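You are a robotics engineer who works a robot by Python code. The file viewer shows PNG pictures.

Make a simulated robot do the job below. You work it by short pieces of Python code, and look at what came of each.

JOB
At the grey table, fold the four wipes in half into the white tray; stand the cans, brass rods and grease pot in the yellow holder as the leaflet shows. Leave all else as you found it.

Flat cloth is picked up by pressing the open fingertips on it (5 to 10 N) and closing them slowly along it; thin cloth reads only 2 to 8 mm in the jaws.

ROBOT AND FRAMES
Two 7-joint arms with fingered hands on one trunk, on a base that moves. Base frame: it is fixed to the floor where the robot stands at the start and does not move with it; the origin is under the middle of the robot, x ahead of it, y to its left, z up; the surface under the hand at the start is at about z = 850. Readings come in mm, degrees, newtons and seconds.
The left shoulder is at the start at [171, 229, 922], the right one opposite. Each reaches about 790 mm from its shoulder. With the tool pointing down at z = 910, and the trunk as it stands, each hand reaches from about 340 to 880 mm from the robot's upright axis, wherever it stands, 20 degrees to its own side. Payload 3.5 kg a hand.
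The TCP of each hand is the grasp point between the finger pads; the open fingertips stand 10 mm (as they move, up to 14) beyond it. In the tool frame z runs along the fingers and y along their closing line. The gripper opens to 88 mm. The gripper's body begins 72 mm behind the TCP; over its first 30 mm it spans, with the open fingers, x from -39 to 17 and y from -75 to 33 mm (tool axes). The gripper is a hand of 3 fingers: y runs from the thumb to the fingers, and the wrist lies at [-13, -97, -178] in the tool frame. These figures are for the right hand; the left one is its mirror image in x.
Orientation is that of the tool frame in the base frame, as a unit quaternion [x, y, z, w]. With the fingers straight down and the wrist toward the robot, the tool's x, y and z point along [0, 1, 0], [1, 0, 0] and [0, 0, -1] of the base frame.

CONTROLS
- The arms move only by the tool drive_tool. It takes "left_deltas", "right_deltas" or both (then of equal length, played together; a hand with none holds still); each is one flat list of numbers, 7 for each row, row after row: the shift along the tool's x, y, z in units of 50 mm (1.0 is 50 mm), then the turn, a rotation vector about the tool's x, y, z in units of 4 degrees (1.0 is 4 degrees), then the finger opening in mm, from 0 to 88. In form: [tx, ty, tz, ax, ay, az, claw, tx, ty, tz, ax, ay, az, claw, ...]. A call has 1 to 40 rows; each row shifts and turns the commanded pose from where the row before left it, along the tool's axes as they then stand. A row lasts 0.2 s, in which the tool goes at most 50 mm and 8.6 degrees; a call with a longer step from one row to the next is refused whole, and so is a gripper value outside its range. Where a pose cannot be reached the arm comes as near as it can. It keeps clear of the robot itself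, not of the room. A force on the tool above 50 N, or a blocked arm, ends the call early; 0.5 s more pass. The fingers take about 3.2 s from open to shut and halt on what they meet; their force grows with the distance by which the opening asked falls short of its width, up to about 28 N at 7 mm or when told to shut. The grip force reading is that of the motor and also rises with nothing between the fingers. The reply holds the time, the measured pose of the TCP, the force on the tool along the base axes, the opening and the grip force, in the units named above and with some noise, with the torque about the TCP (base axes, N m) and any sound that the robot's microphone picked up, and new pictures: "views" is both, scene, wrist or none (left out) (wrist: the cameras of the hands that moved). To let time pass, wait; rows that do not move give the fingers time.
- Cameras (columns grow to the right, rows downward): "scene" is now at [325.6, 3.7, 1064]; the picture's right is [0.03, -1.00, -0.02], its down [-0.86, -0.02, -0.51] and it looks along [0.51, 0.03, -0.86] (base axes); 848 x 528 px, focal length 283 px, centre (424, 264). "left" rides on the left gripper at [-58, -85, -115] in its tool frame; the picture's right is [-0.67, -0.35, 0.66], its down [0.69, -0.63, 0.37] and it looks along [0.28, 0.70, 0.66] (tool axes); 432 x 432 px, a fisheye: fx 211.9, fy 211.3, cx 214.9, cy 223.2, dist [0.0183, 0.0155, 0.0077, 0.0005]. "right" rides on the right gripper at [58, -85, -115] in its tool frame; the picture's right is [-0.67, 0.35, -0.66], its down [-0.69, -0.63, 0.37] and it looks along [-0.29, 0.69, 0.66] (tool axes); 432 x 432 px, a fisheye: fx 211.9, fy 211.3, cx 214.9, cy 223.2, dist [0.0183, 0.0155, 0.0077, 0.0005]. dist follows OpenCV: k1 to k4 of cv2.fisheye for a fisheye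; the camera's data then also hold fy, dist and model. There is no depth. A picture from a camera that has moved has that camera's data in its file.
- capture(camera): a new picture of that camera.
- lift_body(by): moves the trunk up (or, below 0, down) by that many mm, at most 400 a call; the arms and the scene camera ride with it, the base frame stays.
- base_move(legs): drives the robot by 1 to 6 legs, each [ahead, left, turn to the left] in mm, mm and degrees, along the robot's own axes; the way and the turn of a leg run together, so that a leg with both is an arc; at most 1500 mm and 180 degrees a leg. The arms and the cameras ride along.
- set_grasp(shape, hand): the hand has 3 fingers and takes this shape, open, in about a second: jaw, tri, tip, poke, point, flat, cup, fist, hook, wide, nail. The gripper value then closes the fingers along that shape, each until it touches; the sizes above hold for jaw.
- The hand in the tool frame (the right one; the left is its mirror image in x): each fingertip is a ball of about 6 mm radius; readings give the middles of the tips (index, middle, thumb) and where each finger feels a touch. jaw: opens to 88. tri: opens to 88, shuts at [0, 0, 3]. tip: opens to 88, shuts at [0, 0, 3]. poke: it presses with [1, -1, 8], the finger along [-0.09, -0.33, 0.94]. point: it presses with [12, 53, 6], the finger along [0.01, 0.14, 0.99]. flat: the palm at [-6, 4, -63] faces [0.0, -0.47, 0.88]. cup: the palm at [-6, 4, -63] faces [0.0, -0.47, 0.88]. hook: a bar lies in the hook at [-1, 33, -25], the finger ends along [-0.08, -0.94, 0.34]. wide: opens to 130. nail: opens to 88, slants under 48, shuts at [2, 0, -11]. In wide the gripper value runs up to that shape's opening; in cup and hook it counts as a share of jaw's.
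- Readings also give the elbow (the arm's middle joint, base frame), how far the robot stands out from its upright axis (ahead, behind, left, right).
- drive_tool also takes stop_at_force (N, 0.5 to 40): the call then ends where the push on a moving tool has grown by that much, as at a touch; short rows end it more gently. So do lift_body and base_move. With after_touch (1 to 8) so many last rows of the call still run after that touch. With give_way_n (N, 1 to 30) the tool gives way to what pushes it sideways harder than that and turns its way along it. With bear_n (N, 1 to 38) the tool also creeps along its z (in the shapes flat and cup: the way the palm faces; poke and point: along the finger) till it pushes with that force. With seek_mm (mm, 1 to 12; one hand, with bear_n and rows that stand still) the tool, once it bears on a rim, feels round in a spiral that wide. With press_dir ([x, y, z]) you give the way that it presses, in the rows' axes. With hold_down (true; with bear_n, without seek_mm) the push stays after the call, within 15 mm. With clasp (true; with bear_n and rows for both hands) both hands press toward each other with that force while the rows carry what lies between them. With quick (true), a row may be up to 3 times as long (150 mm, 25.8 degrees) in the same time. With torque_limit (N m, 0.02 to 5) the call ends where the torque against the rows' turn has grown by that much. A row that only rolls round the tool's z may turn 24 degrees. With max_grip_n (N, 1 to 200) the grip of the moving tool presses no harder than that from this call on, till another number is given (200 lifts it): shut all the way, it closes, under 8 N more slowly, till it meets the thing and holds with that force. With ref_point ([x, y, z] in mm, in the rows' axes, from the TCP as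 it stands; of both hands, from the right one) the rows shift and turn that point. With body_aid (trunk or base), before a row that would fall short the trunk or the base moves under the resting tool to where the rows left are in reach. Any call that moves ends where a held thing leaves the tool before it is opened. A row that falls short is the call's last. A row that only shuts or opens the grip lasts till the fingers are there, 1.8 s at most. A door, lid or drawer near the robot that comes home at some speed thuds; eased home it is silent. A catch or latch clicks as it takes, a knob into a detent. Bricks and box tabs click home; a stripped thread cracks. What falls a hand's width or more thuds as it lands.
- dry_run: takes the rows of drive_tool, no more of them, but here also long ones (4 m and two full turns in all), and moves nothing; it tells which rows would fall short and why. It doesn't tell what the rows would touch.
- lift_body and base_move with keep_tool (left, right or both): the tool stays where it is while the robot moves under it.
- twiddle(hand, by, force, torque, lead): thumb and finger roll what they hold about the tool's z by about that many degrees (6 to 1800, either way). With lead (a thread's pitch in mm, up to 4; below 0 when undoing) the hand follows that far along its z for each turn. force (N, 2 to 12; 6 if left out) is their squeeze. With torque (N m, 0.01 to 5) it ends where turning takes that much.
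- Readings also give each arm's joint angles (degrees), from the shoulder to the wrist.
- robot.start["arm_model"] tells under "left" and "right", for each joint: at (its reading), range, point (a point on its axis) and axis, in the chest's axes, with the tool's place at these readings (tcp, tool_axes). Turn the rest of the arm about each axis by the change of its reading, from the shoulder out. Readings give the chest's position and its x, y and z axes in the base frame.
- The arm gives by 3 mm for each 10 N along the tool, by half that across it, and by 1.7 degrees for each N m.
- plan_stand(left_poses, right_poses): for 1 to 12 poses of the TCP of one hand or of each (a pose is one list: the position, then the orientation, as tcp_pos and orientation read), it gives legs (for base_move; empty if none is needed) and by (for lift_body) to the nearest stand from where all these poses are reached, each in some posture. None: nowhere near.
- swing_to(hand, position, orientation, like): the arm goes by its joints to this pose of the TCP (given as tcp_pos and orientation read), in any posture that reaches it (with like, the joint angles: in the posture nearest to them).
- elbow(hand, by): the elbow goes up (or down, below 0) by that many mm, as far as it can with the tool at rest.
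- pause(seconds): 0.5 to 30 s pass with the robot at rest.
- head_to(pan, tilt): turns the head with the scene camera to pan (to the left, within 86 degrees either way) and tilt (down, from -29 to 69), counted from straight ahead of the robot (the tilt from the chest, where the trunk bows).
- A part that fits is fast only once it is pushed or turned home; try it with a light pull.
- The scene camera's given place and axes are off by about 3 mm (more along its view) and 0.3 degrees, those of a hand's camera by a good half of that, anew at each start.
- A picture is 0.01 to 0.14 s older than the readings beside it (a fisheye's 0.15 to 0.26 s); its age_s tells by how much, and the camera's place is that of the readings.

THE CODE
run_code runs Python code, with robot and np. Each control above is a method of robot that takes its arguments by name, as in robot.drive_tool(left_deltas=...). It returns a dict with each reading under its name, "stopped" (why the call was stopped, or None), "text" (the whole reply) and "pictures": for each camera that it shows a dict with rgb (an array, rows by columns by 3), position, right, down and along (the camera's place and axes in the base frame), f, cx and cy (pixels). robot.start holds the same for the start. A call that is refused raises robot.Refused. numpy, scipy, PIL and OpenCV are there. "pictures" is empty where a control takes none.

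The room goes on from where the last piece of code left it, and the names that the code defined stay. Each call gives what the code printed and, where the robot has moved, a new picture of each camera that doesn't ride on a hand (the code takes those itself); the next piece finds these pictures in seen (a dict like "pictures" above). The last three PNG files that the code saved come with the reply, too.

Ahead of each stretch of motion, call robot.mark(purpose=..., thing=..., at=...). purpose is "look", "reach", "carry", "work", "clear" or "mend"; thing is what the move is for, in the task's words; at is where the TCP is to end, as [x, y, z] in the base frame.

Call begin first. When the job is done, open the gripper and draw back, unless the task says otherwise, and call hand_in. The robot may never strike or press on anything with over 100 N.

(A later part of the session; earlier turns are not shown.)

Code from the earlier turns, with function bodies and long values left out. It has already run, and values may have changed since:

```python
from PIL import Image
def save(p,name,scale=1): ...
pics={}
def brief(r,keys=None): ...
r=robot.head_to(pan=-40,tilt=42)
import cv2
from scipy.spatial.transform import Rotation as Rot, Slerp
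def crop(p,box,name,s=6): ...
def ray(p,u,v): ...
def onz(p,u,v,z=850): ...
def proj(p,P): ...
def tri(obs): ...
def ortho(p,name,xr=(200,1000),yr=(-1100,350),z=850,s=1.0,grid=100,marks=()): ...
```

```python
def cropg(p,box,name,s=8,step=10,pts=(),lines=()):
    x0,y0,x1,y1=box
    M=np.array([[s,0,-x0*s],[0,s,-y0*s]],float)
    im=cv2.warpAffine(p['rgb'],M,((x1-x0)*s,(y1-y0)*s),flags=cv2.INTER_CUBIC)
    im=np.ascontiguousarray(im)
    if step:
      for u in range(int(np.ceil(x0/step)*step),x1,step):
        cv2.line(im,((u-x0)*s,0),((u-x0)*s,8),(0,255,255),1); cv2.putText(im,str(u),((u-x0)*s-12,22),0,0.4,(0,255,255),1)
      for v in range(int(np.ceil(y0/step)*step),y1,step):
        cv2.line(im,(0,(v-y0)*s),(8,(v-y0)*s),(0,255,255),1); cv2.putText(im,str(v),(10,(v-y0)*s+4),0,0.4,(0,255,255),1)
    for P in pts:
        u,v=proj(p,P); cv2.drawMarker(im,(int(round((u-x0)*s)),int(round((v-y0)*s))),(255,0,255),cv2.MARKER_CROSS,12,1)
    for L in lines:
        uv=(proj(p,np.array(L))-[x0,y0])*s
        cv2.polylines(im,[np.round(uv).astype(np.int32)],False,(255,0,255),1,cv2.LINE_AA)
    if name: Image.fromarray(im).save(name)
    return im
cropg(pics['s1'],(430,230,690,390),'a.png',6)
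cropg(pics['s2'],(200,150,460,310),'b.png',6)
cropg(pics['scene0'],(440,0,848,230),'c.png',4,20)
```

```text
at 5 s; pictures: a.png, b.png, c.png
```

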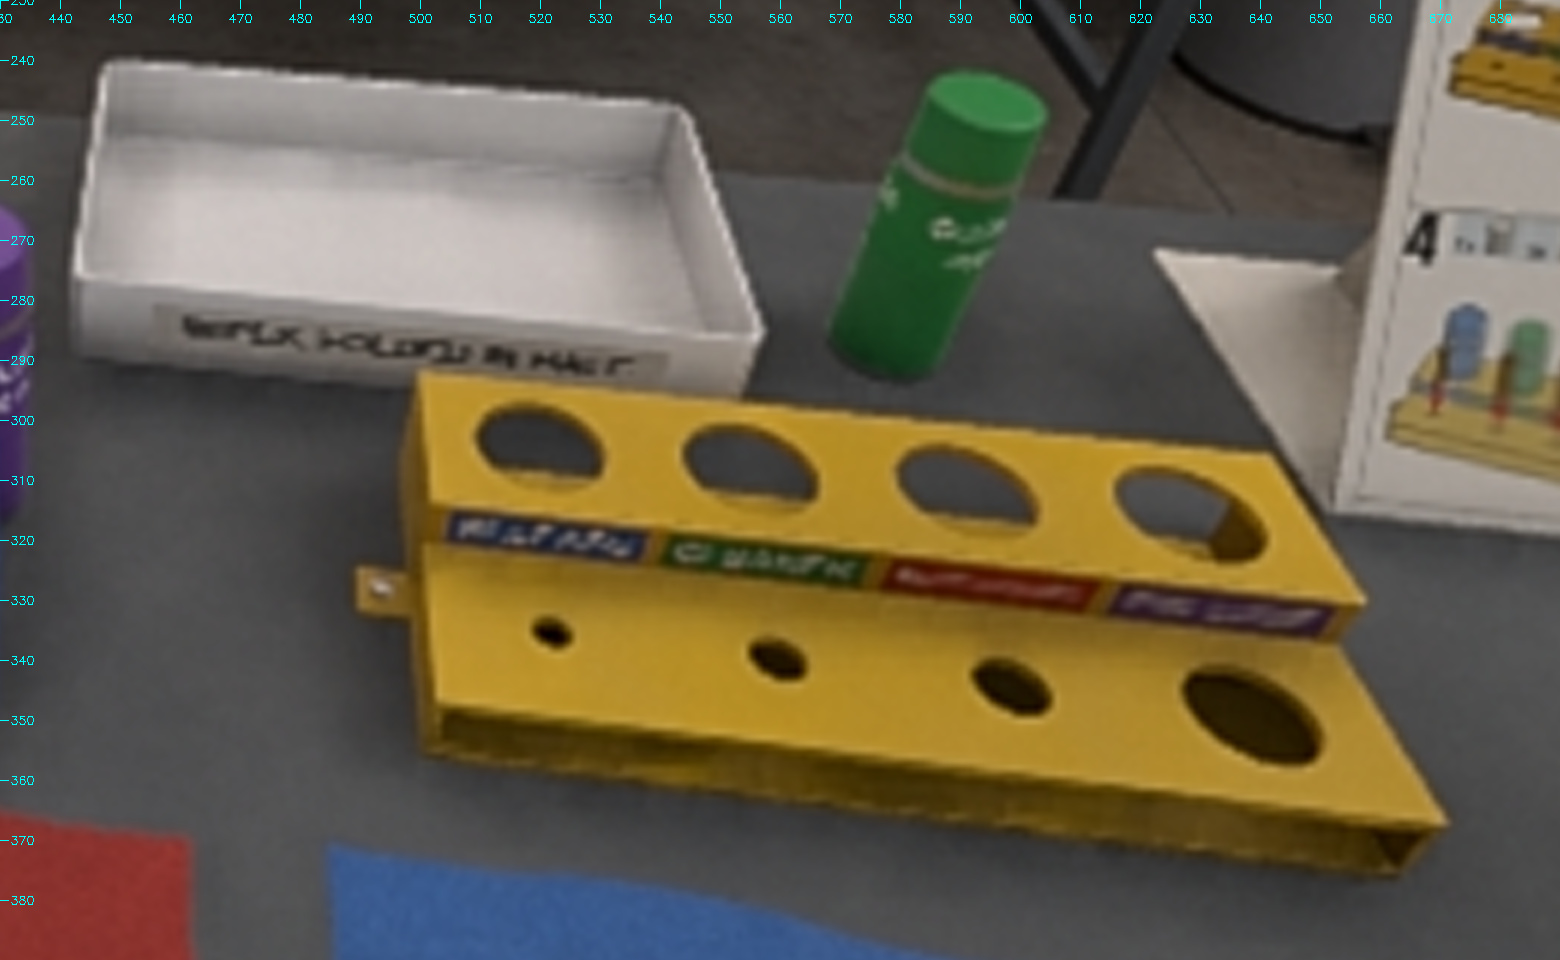

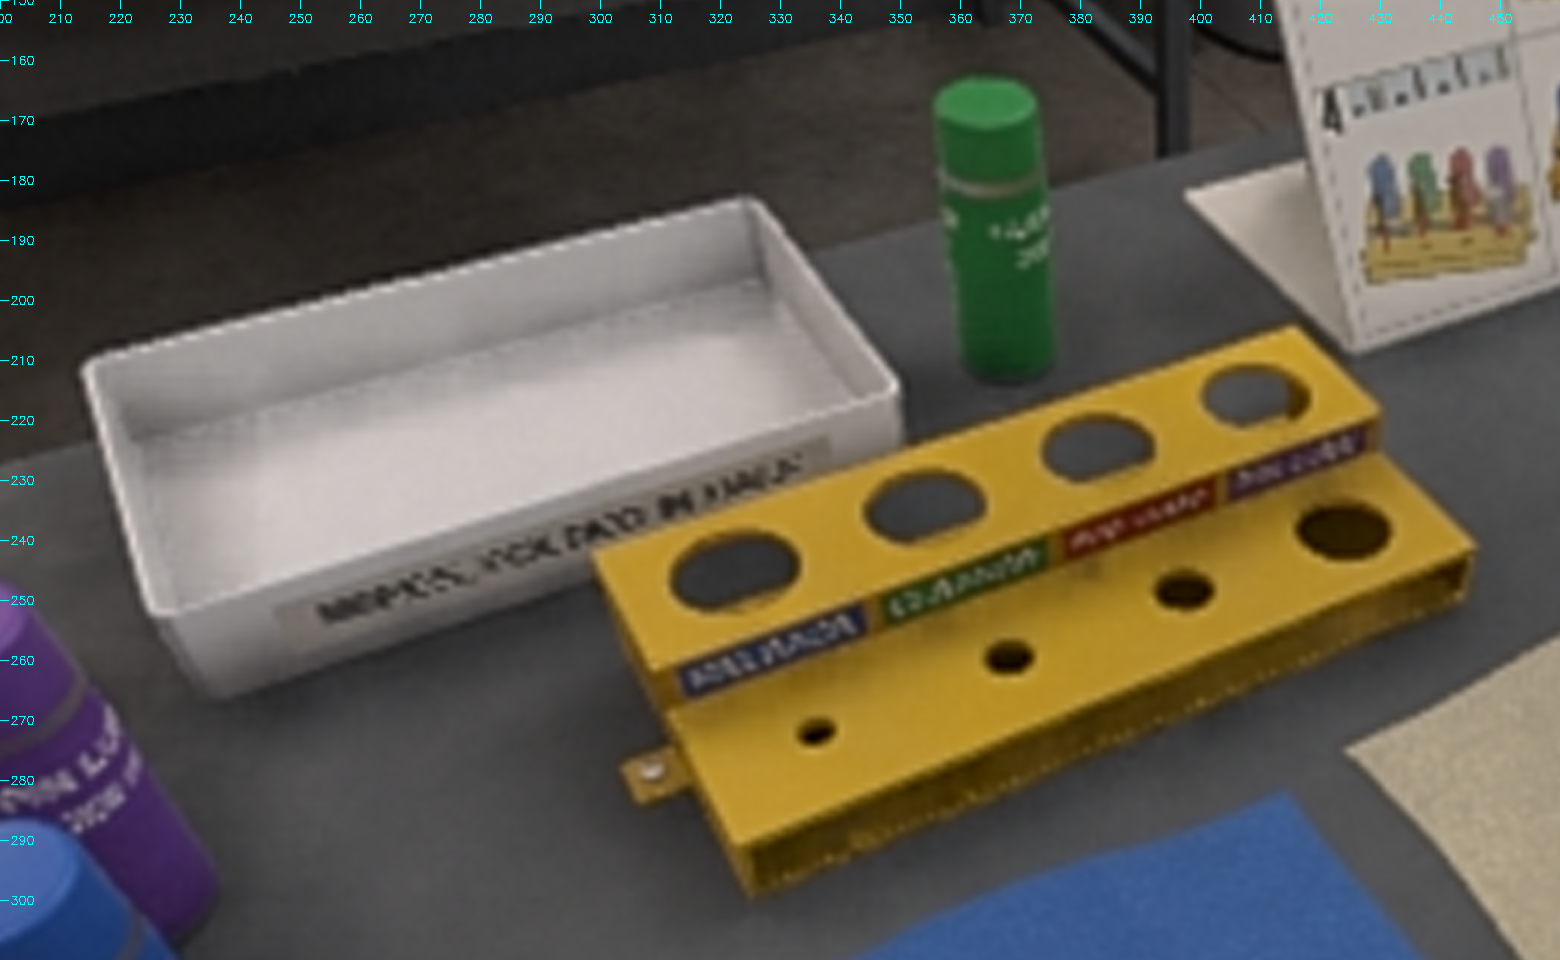

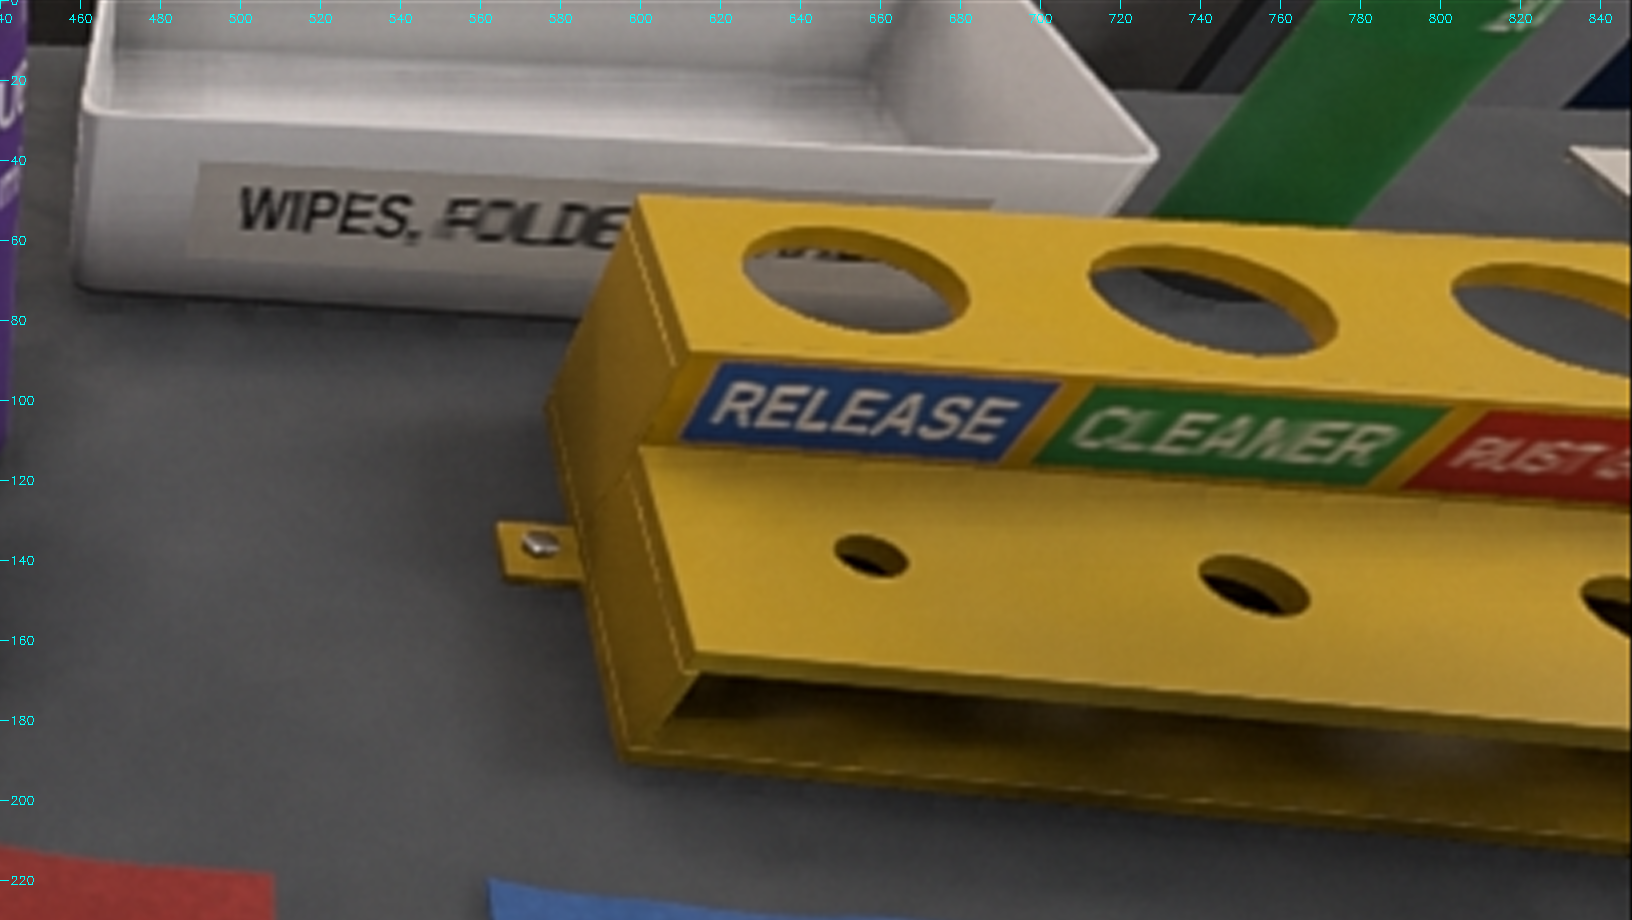

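```python
np.set_printoptions(precision=1,suppress=True,linewidth=160)
s0,s1,s2=pics['scene0'],pics['s1'],pics['s2']
A=lambda x,y:(s1,430+x/6,230+y/6)
B=lambda x,y:(s2,200+x/6,150+y/6)
C=lambda x,y:(s0,440+x/4,y/4)
F={'hold top far-left':[A(418,370),B(592,553),C(636,195)],
'hold top near-left':[A(432,503),B(651,672),C(687,351)],
'hold top far-right':[A(1272,454),B(1293,326)],
'hold top near-right':[A(1367,601),B(1383,409)],
'low near-left':[A(437,706),B(742,845),C(692,652)],
'low near-right':[A(1448,824),B(1478,545)],
'bottom near-left':[A(421,755),B(751,897),C(619,760)],
'screw':[A(380,588),B(652,771),C(540,543)],
'h1':[A(540,446),B(735,573),C(856,280)],
'h2':[A(751,469),B(925,508),C(1213,300)],
'h3':[A(968,491),B(1098,449)],
'h4':[A(1191,514),B(1255,397)],
'r1':[A(552,633),B(816,732),C(871,555)],
'r2':[A(778,659),B(1009,657),C(1254,585)],
'r3':[A(1012,687),B(1184,590)],
'r4':[A(1252,716),B(1343,530)],
'tray rim near-left':[A(76,276),B(152,611),C(86,110)],
'tray rim near-right':[A(763,332),B(899,388),C(1157,154)],
'tray rim far-left':[A(106,63),B(84,367)],
'tray rim far-right':[A(683,106),B(752,197)],
'tray bottom near-left':[A(76,357),B(216,697),C(77,287)],
'blue wipe far-left':[A(329,843),C(488,879)],
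'red wipe far-right':[A(191,838),C(274,876)],
'green top':[A(987,101),B(985,102)],
}
for k,o in F.items():
    X,e=tri(o); print(k,X,e)
for k,z in [('tray rim near-left',905),('tray rim near-right',905),('tray rim far-left',905),('tray rim far-right',905)]:
    print(k,[onz(*o,z) for o in F[k]])
```

```text
hold top far-left [ 700.4 -175.3  909.9] [array([0.5, 0.2]), array([0.2, 0.2]), array([-1.2, -1.1])]
hold top near-left [ 619.9 -165.7  910.5] [array([0.1, 0.1]), array([0.5, 0.2]), array([-0.8, -1.3])]
hold top far-right [ 656.5 -516.9  915. ] [array([ 0.2, -0.2]), array([-0. ,  0.2])]
hold top near-right [ 588.5 -519.3  904. ] [array([ 0.3, -0.3]), array([-0. ,  0.3])]
low near-left [ 541.6 -158.5  884.5] [array([ 0.5, -0.3]), array([-0.2,  0.5]), array([-0.2, -0. ])]
low near-right [ 515.1 -520.3  868.2] [array([ 0.2, -0.3]), array([-0. ,  0.2])]
bottom near-left [ 540.9 -156.8  853.6] [array([0.3, 0.1]), array([0.3, 0.5]), array([-0.6, -1.6])]
screw [ 620.4 -153.3  858.1] [array([0.4, 0.1]), array([0.3, 0.4]), array([-0.9, -1.2])]
h1 [ 652.9 -217.2  911.1] [array([0.3, 0.3]), array([0.4, 0.2]), array([-1.2, -1.7])]
h2 [ 643.5 -301.3  910.7] [array([0.3, 0.1]), array([0.4, 0.4]), array([-0.8, -1.7])]
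h3 [ 633.2 -384.1  912.8] [array([ 0.2, -0.2]), array([-0. ,  0.2])]
h4 [ 622.7 -466.9  913.3] [array([ 0.1, -0.2]), array([-0. ,  0.2])]
r1 [ 574.  -207.9  887.7] [array([0.3, 0.1]), array([0.2, 0.3]), array([-0.6, -1.2])]
r2 [ 565.1 -292.2  887. ] [array([0.3, 0.1]), array([0.2, 0.4]), array([-0.4, -1.4])]
r3 [ 556.4 -376.6  886.5] [array([ 0.2, -0.2]), array([-0. ,  0.2])]
r4 [ 547.8 -461.6  884.5] [array([ 0.2, -0.2]), array([-0. ,  0.2])]
tray rim near-left [771.9 -24.8 904.1] [array([ 0.3, -0.5]), array([1. , 0.7]), array([-1.3, -0.6])]
tray rim near-right [ 737.  -339.5  904.4] [array([0.4, 0.5]), array([ 0. , -0.1]), array([-0.7, -0.9])]
tray rim far-left [954.2 -43.6 910. ] [array([ 0., -0.]), array([0., 0.])]
tray rim far-right [ 920.1 -355.7  911.2] [array([ 0.2, -0.3]), array([-0. ,  0.3])]
tray bottom near-left [772.3 -27.2 851.7] [array([ 0.4, -0.5]), array([0.4, 0.7]), array([-0.8, -0.3])]
blue wipe far-left [ 499.7 -115.3  855. ] [array([0.2, 0.4]), array([-0.4, -0.9])]
red wipe far-right [498.3 -64.8 857.1] [array([0.4, 0.5]), array([-0.8, -1.1])]
green top [ 789.2 -429.2 1001.4] [array([ 0.3, -0.4]), array([-0. ,  0.4])]
tray rim near-left [array([768.3, -24. , 905. ]), array([774.5, -23.7, 905. ]), array([767.7, -26.3, 905. ])]
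tray rim near-right [array([ 738.2, -338.9,  905. ]), array([ 735.9, -339. ,  905. ]), array([ 733.4, -338.1,  905. ])]
tray rim far-left [array([962.2, -44. , 905. ]), array([963. , -43.5, 905. ])]
tray rim far-right [array([ 928. , -359.1,  905. ]), array([ 932.2, -360.5,  905. ])]
at 5 s; pictures: none, as the robot has not moved
```

```python
AM=robot.start['arm_model']
def Rz(a): return Rot.from_euler('z',a,degrees=True).as_matrix()
def Rx(a): return Rot.from_euler('x',a,degrees=True).as_matrix()
def Ry(a): return Rot.from_euler('y',a,degrees=True).as_matrix()
R0=np.array([[0,1,0],[1,0,0],[0,0,-1.]]).T   # columns = tool axes
def ori(yaw=0,tilt=0,roll=0):
    # tilt>0: fingers point forward; roll>0: fingers point to the left
    return Rz(yaw)@Ry(-tilt)@Rx(roll)@R0
def quat(R): return Rot.from_matrix(R).as_quat().tolist()
def fk(side,q,cp,cR):
    m=AM[side]; R=np.eye(3); t=np.zeros(3); pts=[]; axs=[]
    for i in range(7):
        p=np.array(m['point'][i]); a=np.array(m['axis'][i]); a=a/np.linalg.norm(a)
        pts.append(R@p+t); axs.append(R@a)
        Ri=Rot.from_rotvec(a*np.radians(q[i]-m['at'][i])).as_matrix()
        t=R@(p-Ri@p)+t; R=R@Ri
    tcp=R@np.array(m['tcp'])+t; Rt=R@np.array(m['tool_axes']).T
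    return cR@tcp+cp, cR@Rt, np.array(pts)@cR.T+cp, np.array(axs)@cR.T
st=robot.pause(seconds=0.5) if False else None
last=dict(r)
print(r.keys())
for s in('left','right'):
    P,Rm,pts,_=fk(s,r[s+'_joint angles'],np.array(r['chest position']),np.array(r['chest axes']).T)
    print(s,P,r[s+'_tcp_pos'],pts)
TY=-6.1
uT=Rz(TY)@[1,0,0]; vT=Rz(TY)@[0,1,0]
def T(u,v,z): return uT*u+vT*v+np.array([0,0,z])
def toT(P): return np.array([np.dot(P,uT),np.dot(P,vT),P[2]])
print('tray',toT([850,-191,850]))
for u,v in[(246,497),(300,511),(340,521)]: print(toT(onz(s1,u,v)))
for u,v in[(276,522),(420,400),(560,312)]: print(toT(onz(s2,u,v)))
vt=toT([850,-191,850])[1]
def ps(Ls,Rs):
    o=robot.plan_stand(left_poses=[list(p)+quat(R) for p,R in Ls],right_poses=[list(p)+quat(R) for p,R in Rs])
    return o
o=ps([(T(820,vt+90,880),ori(TY,10)),(T(930,vt+90,985),ori(TY,30))],[(T(820,vt-90,880),ori(TY,10)),(T(930,vt-90,985),ori(TY,30))])
print(o)
```

```text
dict_keys(['stopped', 'text', 'clock', 'left_tcp_pos', 'left_orientation', 'left_contact_force', 'left_torque', 'left_opening', 'left_finger_force', 'left_shape', 'left_fingertips', 'left_joint angles', 'left_elbow', 'right_tcp_pos', 'right_orientation', 'right_contact_force', 'right_torque', 'right_opening', 'right_finger_force', 'right_shape', 'right_fingertips', 'right_joint angles', 'right_elbow', 'trunk travel left (down, up)', 'robot x, y, heading', 'stands out', 'chest position', 'chest axes', 'head pan, tilt', 'pictures'])
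left [ 488.5  266.  1372.2] [494.5, 266.1, 1369.7] [[  35.5  173.1 1191.4]
 [  54.5  231.3 1219.6]
 [  97.4  297.1 1264.2]
 [ 213.1  431.  1382.5]
 [ 278.2  397.8 1444.6]
 [ 390.7  279.  1549.5]
 [ 424.1  279.  1505.8]]
right [ 463.6 -147.7 1323.4] [468.9, -147.1, 1321.8] [[  35.6 -172.9 1191.4]
 [  53.3 -230.5 1221.5]
 [ 101.3 -286.1 1274.2]
 [ 228.  -393.1 1407.4]
 [ 284.2 -327.9 1449.9]
 [ 366.6 -159.6 1501.3]
 [ 399.8 -159.8 1457.3]]
tray [865.5 -99.6 850. ]
[230.5 322.3 850. ]
[226.7 228.1 850. ]
[224.4 162.2 850. ]
[220.7  97.1 850. ]
[ 248.5 -165.2  850. ]
[ 235.5 -563.   850. ]
{'stopped': None, 'text': 'legs: [[150.0, -75.0, 0.0]]\nby: -100.0', 'legs': [[150.0, -75.0, 0.0]], 'by': -100.0, 'pictures': {}}
at 5 s; pictures: scene
```

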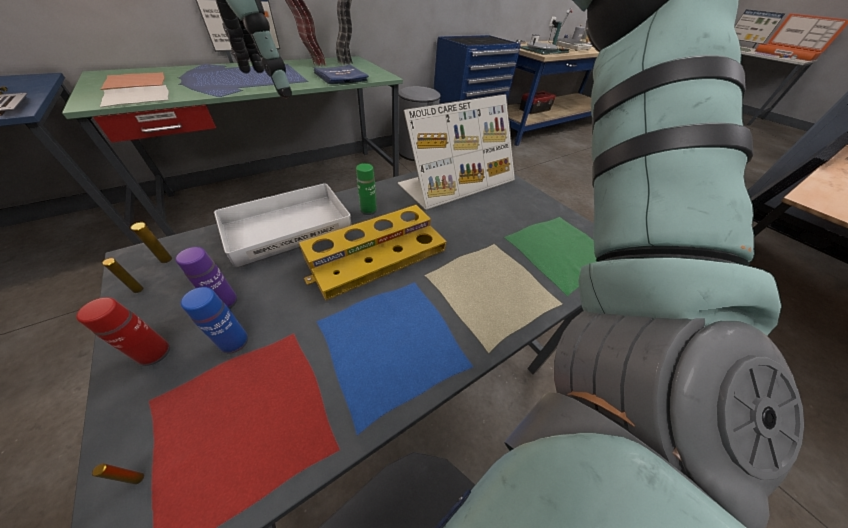

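```python
def pose(r,s): return np.array(r[s+'_tcp_pos'],float),Rot.from_quat(r[s+'_orientation']).as_matrix()
def mkrows(P,R,targets):
    out=[]
    for (P1,R1,g) in targets:
        t=R.T@(np.asarray(P1)-P)/50
        a=np.degrees(Rot.from_matrix(R.T@R1).as_rotvec())/4
        out+=list(map(float,t))+list(map(float,a))+[float(g)]
        P=np.asarray(P1,float);R=R1
    return out
P,R=pose(r,'right')
for z in (850,780):
  tg=[(np.array([450,-200,1000.]),ori(30),0),(np.array([400,-60,z]),ori(60),0)]+[(np.array([x,0,z]),ori(90),0) for x in (350,300,260,220,190,160,130,100,70,40)]
  o=robot.dry_run(right_deltas=mkrows(P,R,tg))
  print(o['text'])
print(o.keys())
```

```text
right hand would fall short: row 8, 9, 10, 11, 12 (row 8: joint 5, 7 at its end (1 is at the shoulder); short by 31.0 mm and 0.0 degrees; no clear posture reaches the last pose from here; it does with the base -100.0 mm ahead and 0.0 to the left; it does with the tool turned by [0.0, 30.0, 0.0] degrees about the base axes; with body_aid the robot looks for a place from which the rows are in reach)
right fingertips at the last pose, as now bent (base frame): [[35.0, 50.0, 849.0], [49.0, 51.0, 848.0], [40.0, -49.0, 849.0]]
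right hand would fall short: row 7, 8, 9, 10, 11, 12 (row 7: joint 5, 7 at its end (1 is at the shoulder); short by 16.0 mm and 0.0 degrees; no clear posture reaches the last pose from here; it does with the base -100.0 mm ahead and 0.0 to the left; it does with the tool turned by [0.0, 30.0, 0.0] degrees about the base axes; with body_aid the robot looks for a place from which the rows are in reach)
right fingertips at the last pose, as now bent (base frame): [[35.0, 50.0, 779.0], [49.0, 51.0, 778.0], [40.0, -49.0, 779.0]]
dict_keys(['stopped', 'text', 'right hand would fall short', 'right fingertips at the last pose, as now bent (base frame)', 'pictures'])
at 5 s; pictures: scene
```

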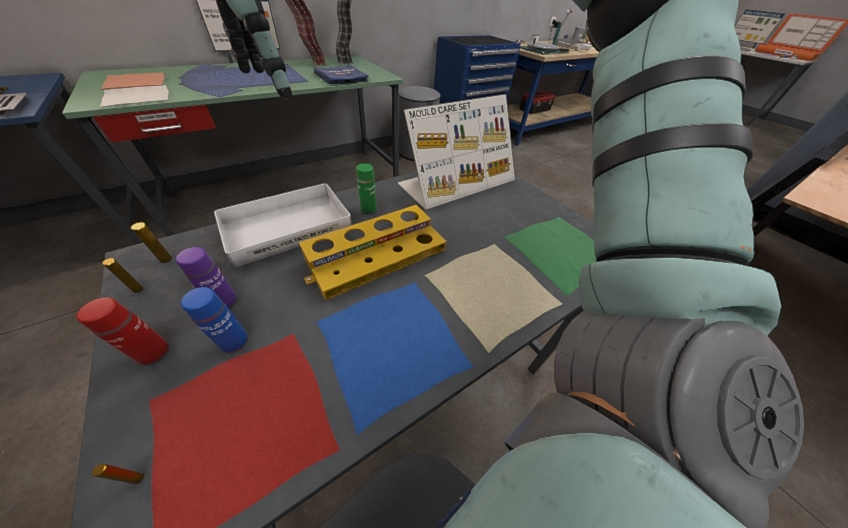

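```python
P,R=pose(r,'right')
for z in (950,850,780):
 for (yaw,tilt,roll) in [(60,-30,30),(30,-40,0),(90,0,45),(120,45,0),(140,70,0)]:
  xs=(300,260,220,200,180,160,140,120,100,80,60,40,20)
  tg=[(np.array([450,-200,1000.]),ori(yaw/2,tilt/2,roll/2),0),(np.array([400,-60,z]),ori(yaw,tilt,roll),0)]+[(np.array([x,0,z]),ori(yaw,tilt,roll),0) for x in xs]
  try:
    o=robot.dry_run(right_deltas=mkrows(P,R,tg))
    t=o['text'].split('\n')[0]
    print(z,(yaw,tilt,roll),ori(yaw,tilt,roll)[:,2],t[:230])
  except robot.Refused as e: print(e)
```

```text
950 (60, -30, 30) [-0.6 -0.1 -0.8] right hand would fall short: row 2, 3, 11, 12, 13, 14, 15 (row 2: joint 7 at its end (1 is at the shoulder); short by 125.0 mm and 26.0 degrees; no clear posture reaches the last pose from here; it does with the base -100.0 mm ahe
950 (30, -40, 0) [-0.6 -0.3 -0.8] right hand would fall short: row 10, 11, 12, 13, 14, 15 (row 10: the arm would meet the robot's body; short by 11.0 mm and 0.0 degrees; no clear posture reaches the last pose from here; it does with the base -71.0 mm ahead and 71.
950 (90, 0, 45) [-0.7  0.  -0.7] right hand would fall short: row 1, 2, 3, 4, 5, 6, 7, 8, 9, 10, 11, 12, 13, 14, 15 (row 1: joint 7 at its end (1 is at the shoulder); short by 86.0 mm and 14.0 degrees; the last pose is in reach with the trunk moved by 100.0 mm; w
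950 (120, 45, 0) [-0.4  0.6 -0.7] right hand would fall short: row 13, 14, 15 (row 13: the arm would meet the robot's body; short by 9.0 mm and 0.0 degrees; the last pose is in reach with the trunk moved by 150.0 mm; with body_aid the robot looks for a place from 
950 (140, 70, 0) [-0.7  0.6 -0.3] right hand would fall short: row 1, 13, 14, 15 (row 1: joint 7 at its end (1 is at the shoulder); short by 109.0 mm and 27.0 degrees; the last pose is in reach with the trunk moved by 150.0 mm; with body_aid the robot looks for a 
850 (60, -30, 30) [-0.6 -0.1 -0.8] right hand would fall short: row 2, 3, 12, 13, 14, 15 (row 2: joint 7 at its end (1 is at the shoulder); short by 155.0 mm and 24.0 degrees; no clear posture reaches the last pose from here; it does with the base -100.0 mm ahead a
850 (30, -40, 0) [-0.6 -0.3 -0.8] right hand would fall short: row 12, 13, 14, 15 (row 12: the arm would meet the robot's body; short by 15.0 mm and 0.0 degrees; no clear posture reaches the last pose from here; it does with the base -71.0 mm ahead and 71.0 to the
850 (90, 0, 45) [-0.7  0.  -0.7] right hand would fall short: row 1, 2, 3, 4, 5, 6, 7, 8, 9, 10, 11, 12 (row 1: joint 7 at its end (1 is at the shoulder); short by 86.0 mm and 14.0 degrees; another posture of the arm reaches the last pose; with body_aid the robot
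850 (120, 45, 0) [-0.4  0.6 -0.7] right hand would fall short: row 14, 15 (row 14: the arm would meet the robot's body; short by 18.0 mm and 0.0 degrees; no clear posture reaches the last pose from here; it does with the base -71.0 mm ahead and 71.0 to the left; w
850 (140, 70, 0) [-0.7  0.6 -0.3] right hand would fall short: row 1, 2, 3, 14, 15 (row 1: joint 7 at its end (1 is at the shoulder); short by 109.0 mm and 27.0 degrees; no clear posture reaches the last pose from here; it does with the base -100.0 mm ahead and 0.
780 (60, -30, 30) [-0.6 -0.1 -0.8] right hand would fall short: row 2, 3, 10, 11, 12, 13, 14, 15 (row 2: joint 7 at its end (1 is at the shoulder); short by 184.0 mm and 22.0 degrees; no clear posture reaches the last pose from here; it does with the base 0.0 mm ah
780 (30, -40, 0) [-0.6 -0.3 -0.8] right hand would fall short: row 10, 11, 12, 13, 14, 15 (row 10: the arm would meet the robot's body; short by 8.0 mm and 0.0 degrees; no clear posture reaches the last pose from here; it does with the base -141.0 mm ahead and 141
780 (90, 0, 45) [-0.7  0.  -0.7] right hand would fall short: row 1, 2, 3, 4, 5, 6, 7, 8, 9, 10, 11, 12 (row 1: joint 7 at its end (1 is at the shoulder); short by 86.0 mm and 14.0 degrees; another posture of the arm reaches the last pose; with body_aid the robot
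780 (120, 45, 0) [-0.4  0.6 -0.7] right hand would fall short: row 9, 10, 11, 12, 13, 14, 15 (row 9: the arm would meet the robot's body; short by 6.0 mm and 0.0 degrees; no clear posture reaches the last pose from here; it does with the base -100.0 mm ahead and 0
780 (140, 70, 0) [-0.7  0.6 -0.3] right hand would fall short: row 1, 2, 3, 9, 10, 11, 12, 13, 14, 15 (row 1: joint 7 at its end (1 is at the shoulder); short by 109.0 mm and 27.0 degrees; no clear posture reaches the last pose from here; it does with the base -71
at 5 s; pictures: scene
```

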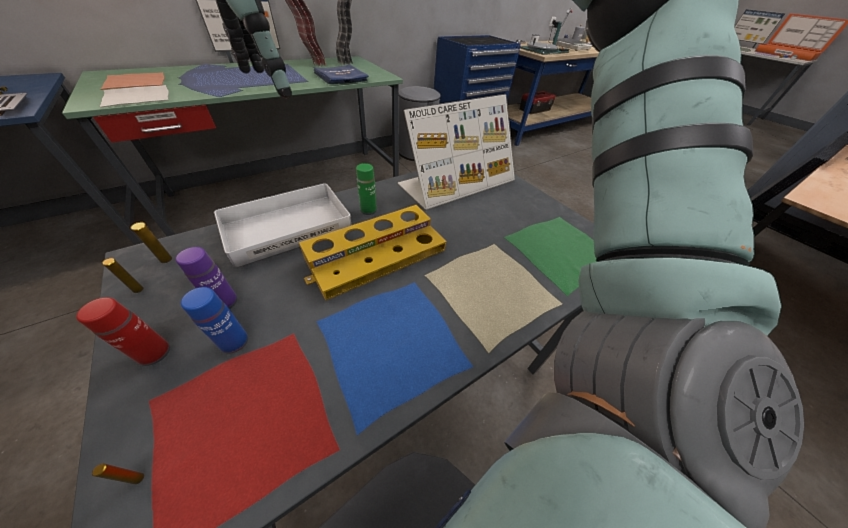

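```python
robot.mark(purpose="reach",thing="red wipe",at=[470,-147,1221])
r=robot.lift_body(by=-100)
r=robot.head_to(pan=0,tilt=48)
brief(r)
pics['s3']=s3=r['pictures']['scene']; save(s3,'s3.png',2)
print({k:v for k,v in s3.items() if k!='rgb'})
ortho(s3,'o3.png',xr=(200,620),yr=(-400,320),s=2,grid=50)
```

```text
stopped : None
clock : 8.4
left_tcp_pos : [493.6, 265.9, 1270.2]
left_orientation : [0.706, 0.708, -0.001, 0.001]
left_contact_force : [0.2, 2.3, 1.5]
left_torque : [-0.18, 0.13, -0.22]
left_opening : 87.6
left_finger_force : 0.0
left_shape : jaw
left_fingertips : [[-5.0, 48.3, 2.4], [8.9, 50.6, 3.7], [-0.5, -50.2, 0.5]]
left_joint angles : [134.3, 81.0, -70.4, 90.6, 139.7, -122.5, 83.7]
left_elbow : [237.0, 443.0, 1273.0]
right_tcp_pos : [468.8, -147.3, 1222.0]
right_orientation : [0.708, 0.706, -0.002, 0.0]
right_contact_force : [0.6, 0.4, -1.7]
right_torque : [0.09, -0.02, -0.05]
right_opening : 87.6
right_finger_force : 0.0
right_shape : jaw
right_fingertips : [[5.3, 49.1, 2.3], [-8.8, 49.9, 3.2], [-0.4, -50.0, 1.3]]
right_joint angles : [141.6, 72.1, -80.5, 104.4, -116.1, 111.6, -152.7]
right_elbow : [254.0, -403.0, 1302.0]
trunk travel left (down, up) : [-170.0, 284.0]
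robot x, y, heading : [1.0, -0.0, -0.2]
stands out : [560.0, 230.0, 510.0, 470.0]
chest position : [37.3, 0.4, 1090.1]
chest axes : [[0.9768, -0.0001, -0.2142], [0.0, 1.0, -0.0003], [0.2142, 0.0003, 0.9768]]
head pan, tilt : [0.0, 47.9]
{'position': array([ 178.9,    0.4, 1274.2]), 'right': array([ 0., -1.,  0.]), 'down': array([-0.9, -0. , -0.5]), 'along': array([ 0.5,  0. , -0.9]), 'f': 283.1, 'cx': 424.0, 'cy': 264.0, 'age_s': 0.022}
at 8 s; pictures: scene, s3.png, o3.png
```

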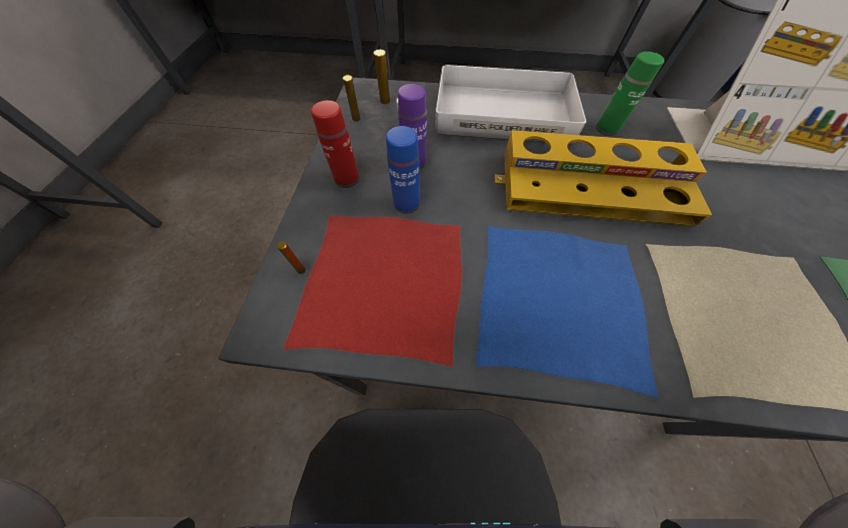

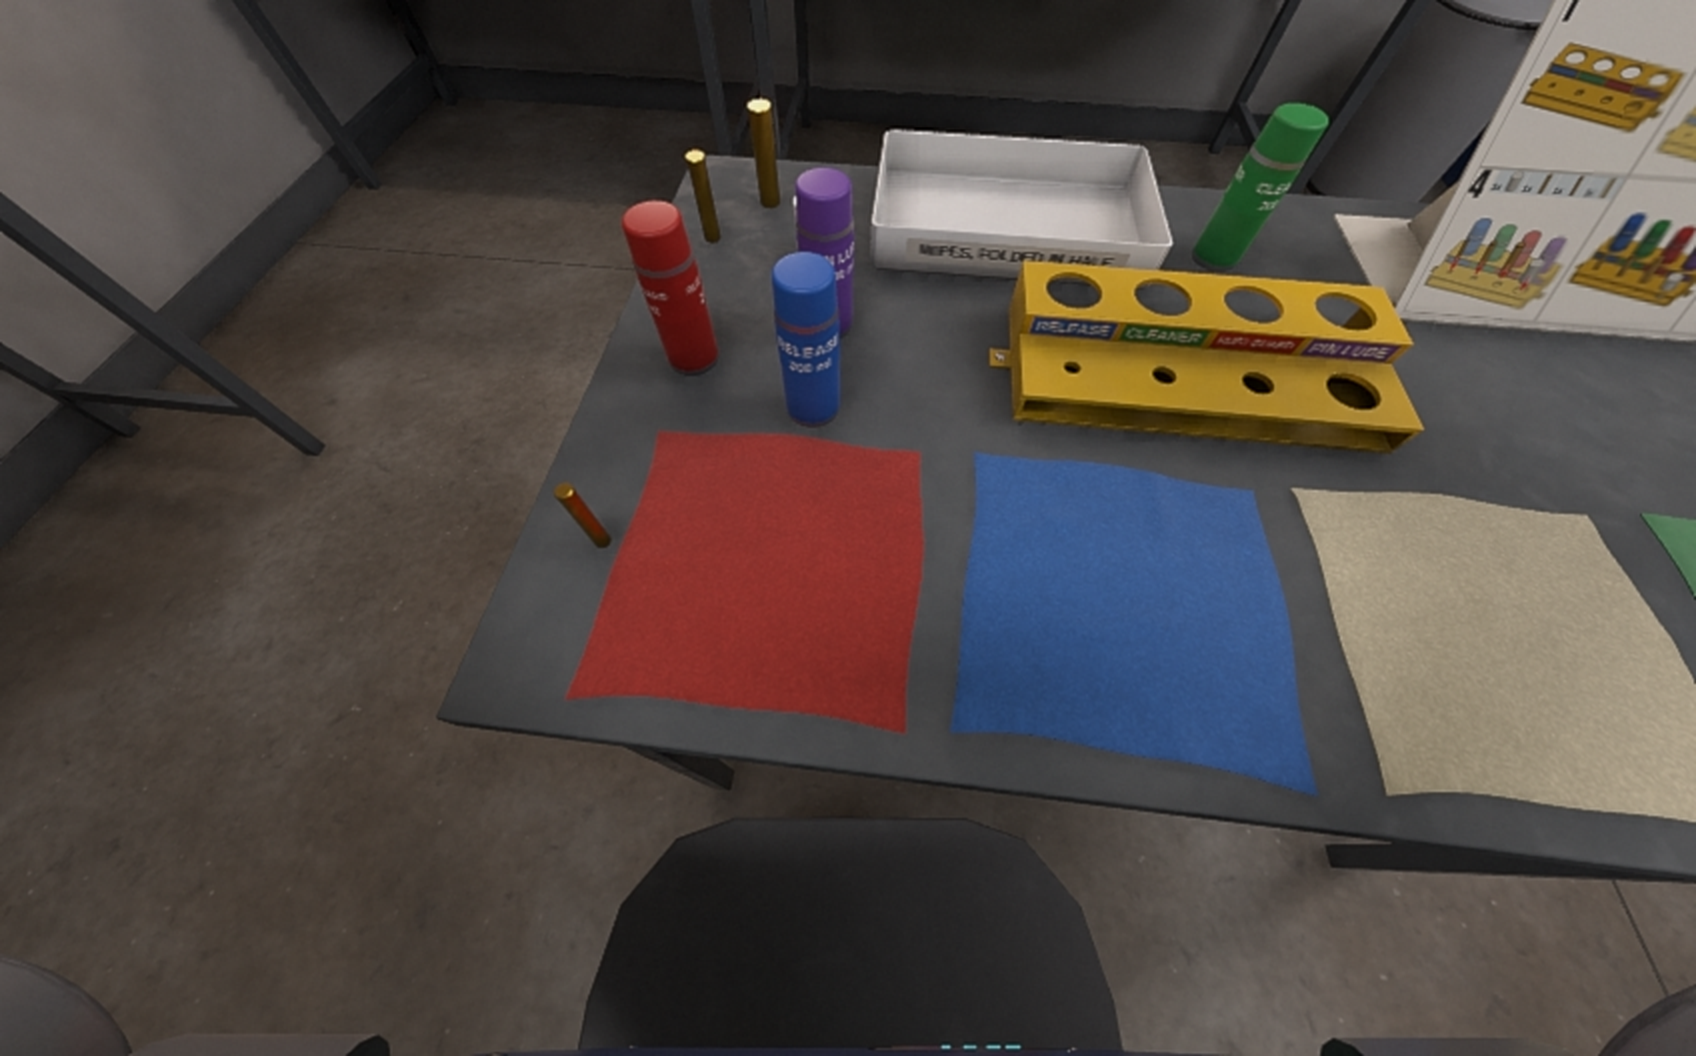

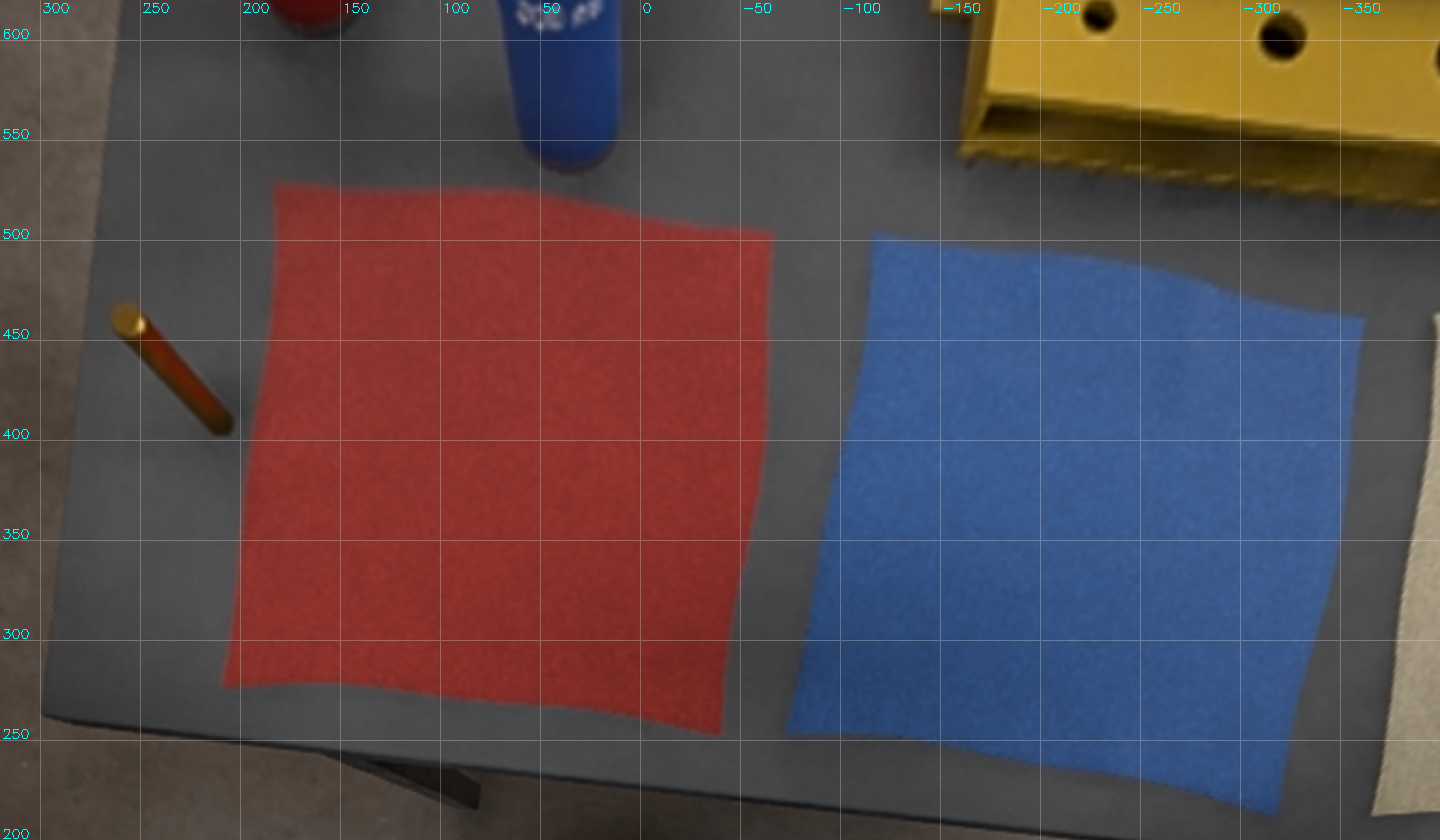

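```python
import re
P,R=pose(r,'right')
for z in (950,900,860,830,800,770,740,700,650):
 res=[]
 for (yaw,tilt,roll) in [(30,-40,0),(120,45,0),(20,-25,0)]:
  xs=(330,300,280,260,240,220,200,180,160,140,120,100,80,60,40,20)
  tg=[(np.array([450,-200,1000.]),ori(yaw/2,tilt/2,roll/2),0),(np.array([360,-100,max(z,800)]),ori(yaw,tilt,roll),0)]+[(np.array([x,0,z]),ori(yaw,tilt,roll),0) for x in xs]
  o=robot.dry_run(right_deltas=mkrows(P,R,tg))
  t=o['text'].split('\n')[0]
  m=re.search(r"\(row (\d+): ([^;]*); short by ([\d.]+)",t)
  if m and int(m.group(1))>2: res.append((xs[int(m.group(1))-3]+float(m.group(3)),m.group(2)[:28]))
  else: res.append(t[:80])
 print(z,res)
for zz in (200,300,400,500,600,700,760):
    print(zz,[onz(s3,*q,zz) for q in[(366,410),(483,410),(339,419),(311,453),(291,520),(560,520)]])
    print('   s2',[onz(s2,*q,zz) for q in[(415,454),(440,456),(473,482),(385,470),(330,518)]])
print('legs',onz(s3,366,394,0),onz(s3,664,428,0))
```

```text
950 [(183.0, 'the arm would meet the robot'), 'right hand would fall short: row 1, 2, 3, 4, 5, 6, 7, 8, 9, 10, 11, 12, 13, 14, ', (211.0, 'the arm would meet the robot')]
900 [(171.0, 'the arm would meet the robot'), 'right hand would fall short: row 1, 2, 3, 4, 5, 6, 7, 8, 9, 10, 11, 12, 13, 14, ', (200.0, 'the arm would meet the robot')]
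860 [(163.0, 'the arm would meet the robot'), 'right hand would fall short: row 1, 2, 3, 4, 5, 6, 7, 8, 9, 10, 11, 12, 13, 14, ', (191.0, 'the arm would meet the robot')]
830 [(156.0, 'the arm would meet the robot'), 'right hand would fall short: row 1, 2, 3, 4, 5, 6, 7, 8, 16, 17, 18 (row 1: join', (184.0, 'the arm would meet the robot')]
800 [(150.0, 'the arm would meet the robot'), 'right hand would fall short: row 1, 2, 3, 4, 5, 16, 17, 18 (row 1: joint 7 at it', (177.0, 'the arm would meet the robot')]
770 [(143.0, 'the arm would meet the robot'), 'right hand would fall short: row 1, 2, 3, 4, 5, 16, 17, 18 (row 1: joint 7 at it', (171.0, 'the arm would meet the robot')]
740 [(115.0, 'the arm would meet the robot'), 'right hand would fall short: row 1, 2, 3, 4, 5, 13, 14, 15, 16, 17, 18 (row 1: j', (164.0, 'the arm would meet the robot')]
700 [(144.0, 'the arm would meet the robot'), 'right hand would fall short: row 1, 2, 3, 4, 5, 12, 13, 14, 15, 16, 17, 18 (row ', (149.0, 'the arm would meet the robot')]
650 [(206.0, 'the arm would meet the robot'), 'right hand would fall short: row 1, 2, 3, 10, 11, 12, 13, 14, 15, 16, 17, 18 (ro', (219.0, 'the arm would meet the robot')]
200 [array([224., 196., 200.]), array([ 224.2, -198.9,  200. ]), array([197.2, 283.2, 200. ]), array([102.8, 357.6, 200. ]), array([-58.2, 383.3, 200. ]), array([ -57.7, -391.9,  200. ])]
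   s2 [array([ 244.1, -221.2,  200. ]), array([ 182.7, -287.1,  200. ]), array([  55.2, -325.1,  200. ]), array([ 273.1, -111.7,  200. ]), array([279.8,  90.3, 200. ])]
300 [array([219.8, 177.8, 300. ]), array([ 220. , -180.4,  300. ]), array([195.5, 256.8, 300. ]), array([109.9, 324.4, 300. ]), array([-36.1, 347.7, 300. ]), array([ -35.6, -355.4,  300. ])]
   s2 [array([ 232.6, -207.3,  300. ]), array([ 176.2, -267.7,  300. ]), array([  59.4, -302.6,  300. ]), array([ 259.1, -106.9,  300. ]), array([265.3,  78.4, 300. ])]
400 [array([215.6, 159.6, 400. ]), array([ 215.8, -161.8,  400. ]), array([193.8, 230.5, 400. ]), array([117. , 291.1, 400. ]), array([-14., 312., 400.]), array([ -13.6, -318.9,  400. ])]
   s2 [array([ 221. , -193.4,  400. ]), array([ 169.8, -248.3,  400. ]), array([  63.5, -280. ,  400. ]), array([ 245.1, -102. ,  400. ]), array([250.8,  66.4, 400. ])]
500 [array([211.4, 141.4, 500. ]), array([ 211.6, -143.2,  500. ]), array([192.1, 204.2, 500. ]), array([124.1, 257.9, 500. ]), array([  8. , 276.4, 500. ]), array([   8.4, -282.4,  500. ])]
   s2 [array([ 209.4, -179.4,  500. ]), array([ 163.3, -228.9,  500. ]), array([  67.6, -257.4,  500. ]), array([231.2, -97.2, 500. ]), array([236.2,  54.5, 500. ])]
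600 [array([207.2, 123.2, 600. ]), array([ 207.4, -124.7,  600. ]), array([190.4, 177.9, 600. ]), array([131.2, 224.6, 600. ]), array([ 30.1, 240.7, 600. ]), array([  30.4, -245.8,  600. ])]
   s2 [array([ 197.9, -165.5,  600. ]), array([ 156.8, -209.5,  600. ]), array([  71.7, -234.9,  600. ]), array([217.2, -92.3, 600. ]), array([221.7,  42.6, 600. ])]
700 [array([203., 105., 700.]), array([ 203.1, -106.1,  700. ]), array([188.7, 151.5, 700. ]), array([138.2, 191.4, 700. ]), array([ 52.2, 205.1, 700. ]), array([  52.5, -209.3,  700. ])]
   s2 [array([ 186.3, -151.5,  700. ]), array([ 150.4, -190.1,  700. ]), array([  75.8, -212.3,  700. ]), array([203.3, -87.4, 700. ]), array([207.2,  30.7, 700. ])]
760 [array([200.5,  94. , 760. ]), array([200.6, -95. , 760. ]), array([187.7, 135.8, 760. ]), array([142.5, 171.4, 760. ]), array([ 65.4, 183.7, 760. ]), array([  65.7, -187.4,  760. ])]
   s2 [array([ 179.4, -143.1,  760. ]), array([ 146.5, -178.4,  760. ]), array([  78.3, -198.8,  760. ]), array([194.9, -84.5, 760. ]), array([198.5,  23.6, 760. ])]
legs [290.8 238.4   0. ] [ 170.8 -934.7    0. ]
at 8 s; pictures: scene
```

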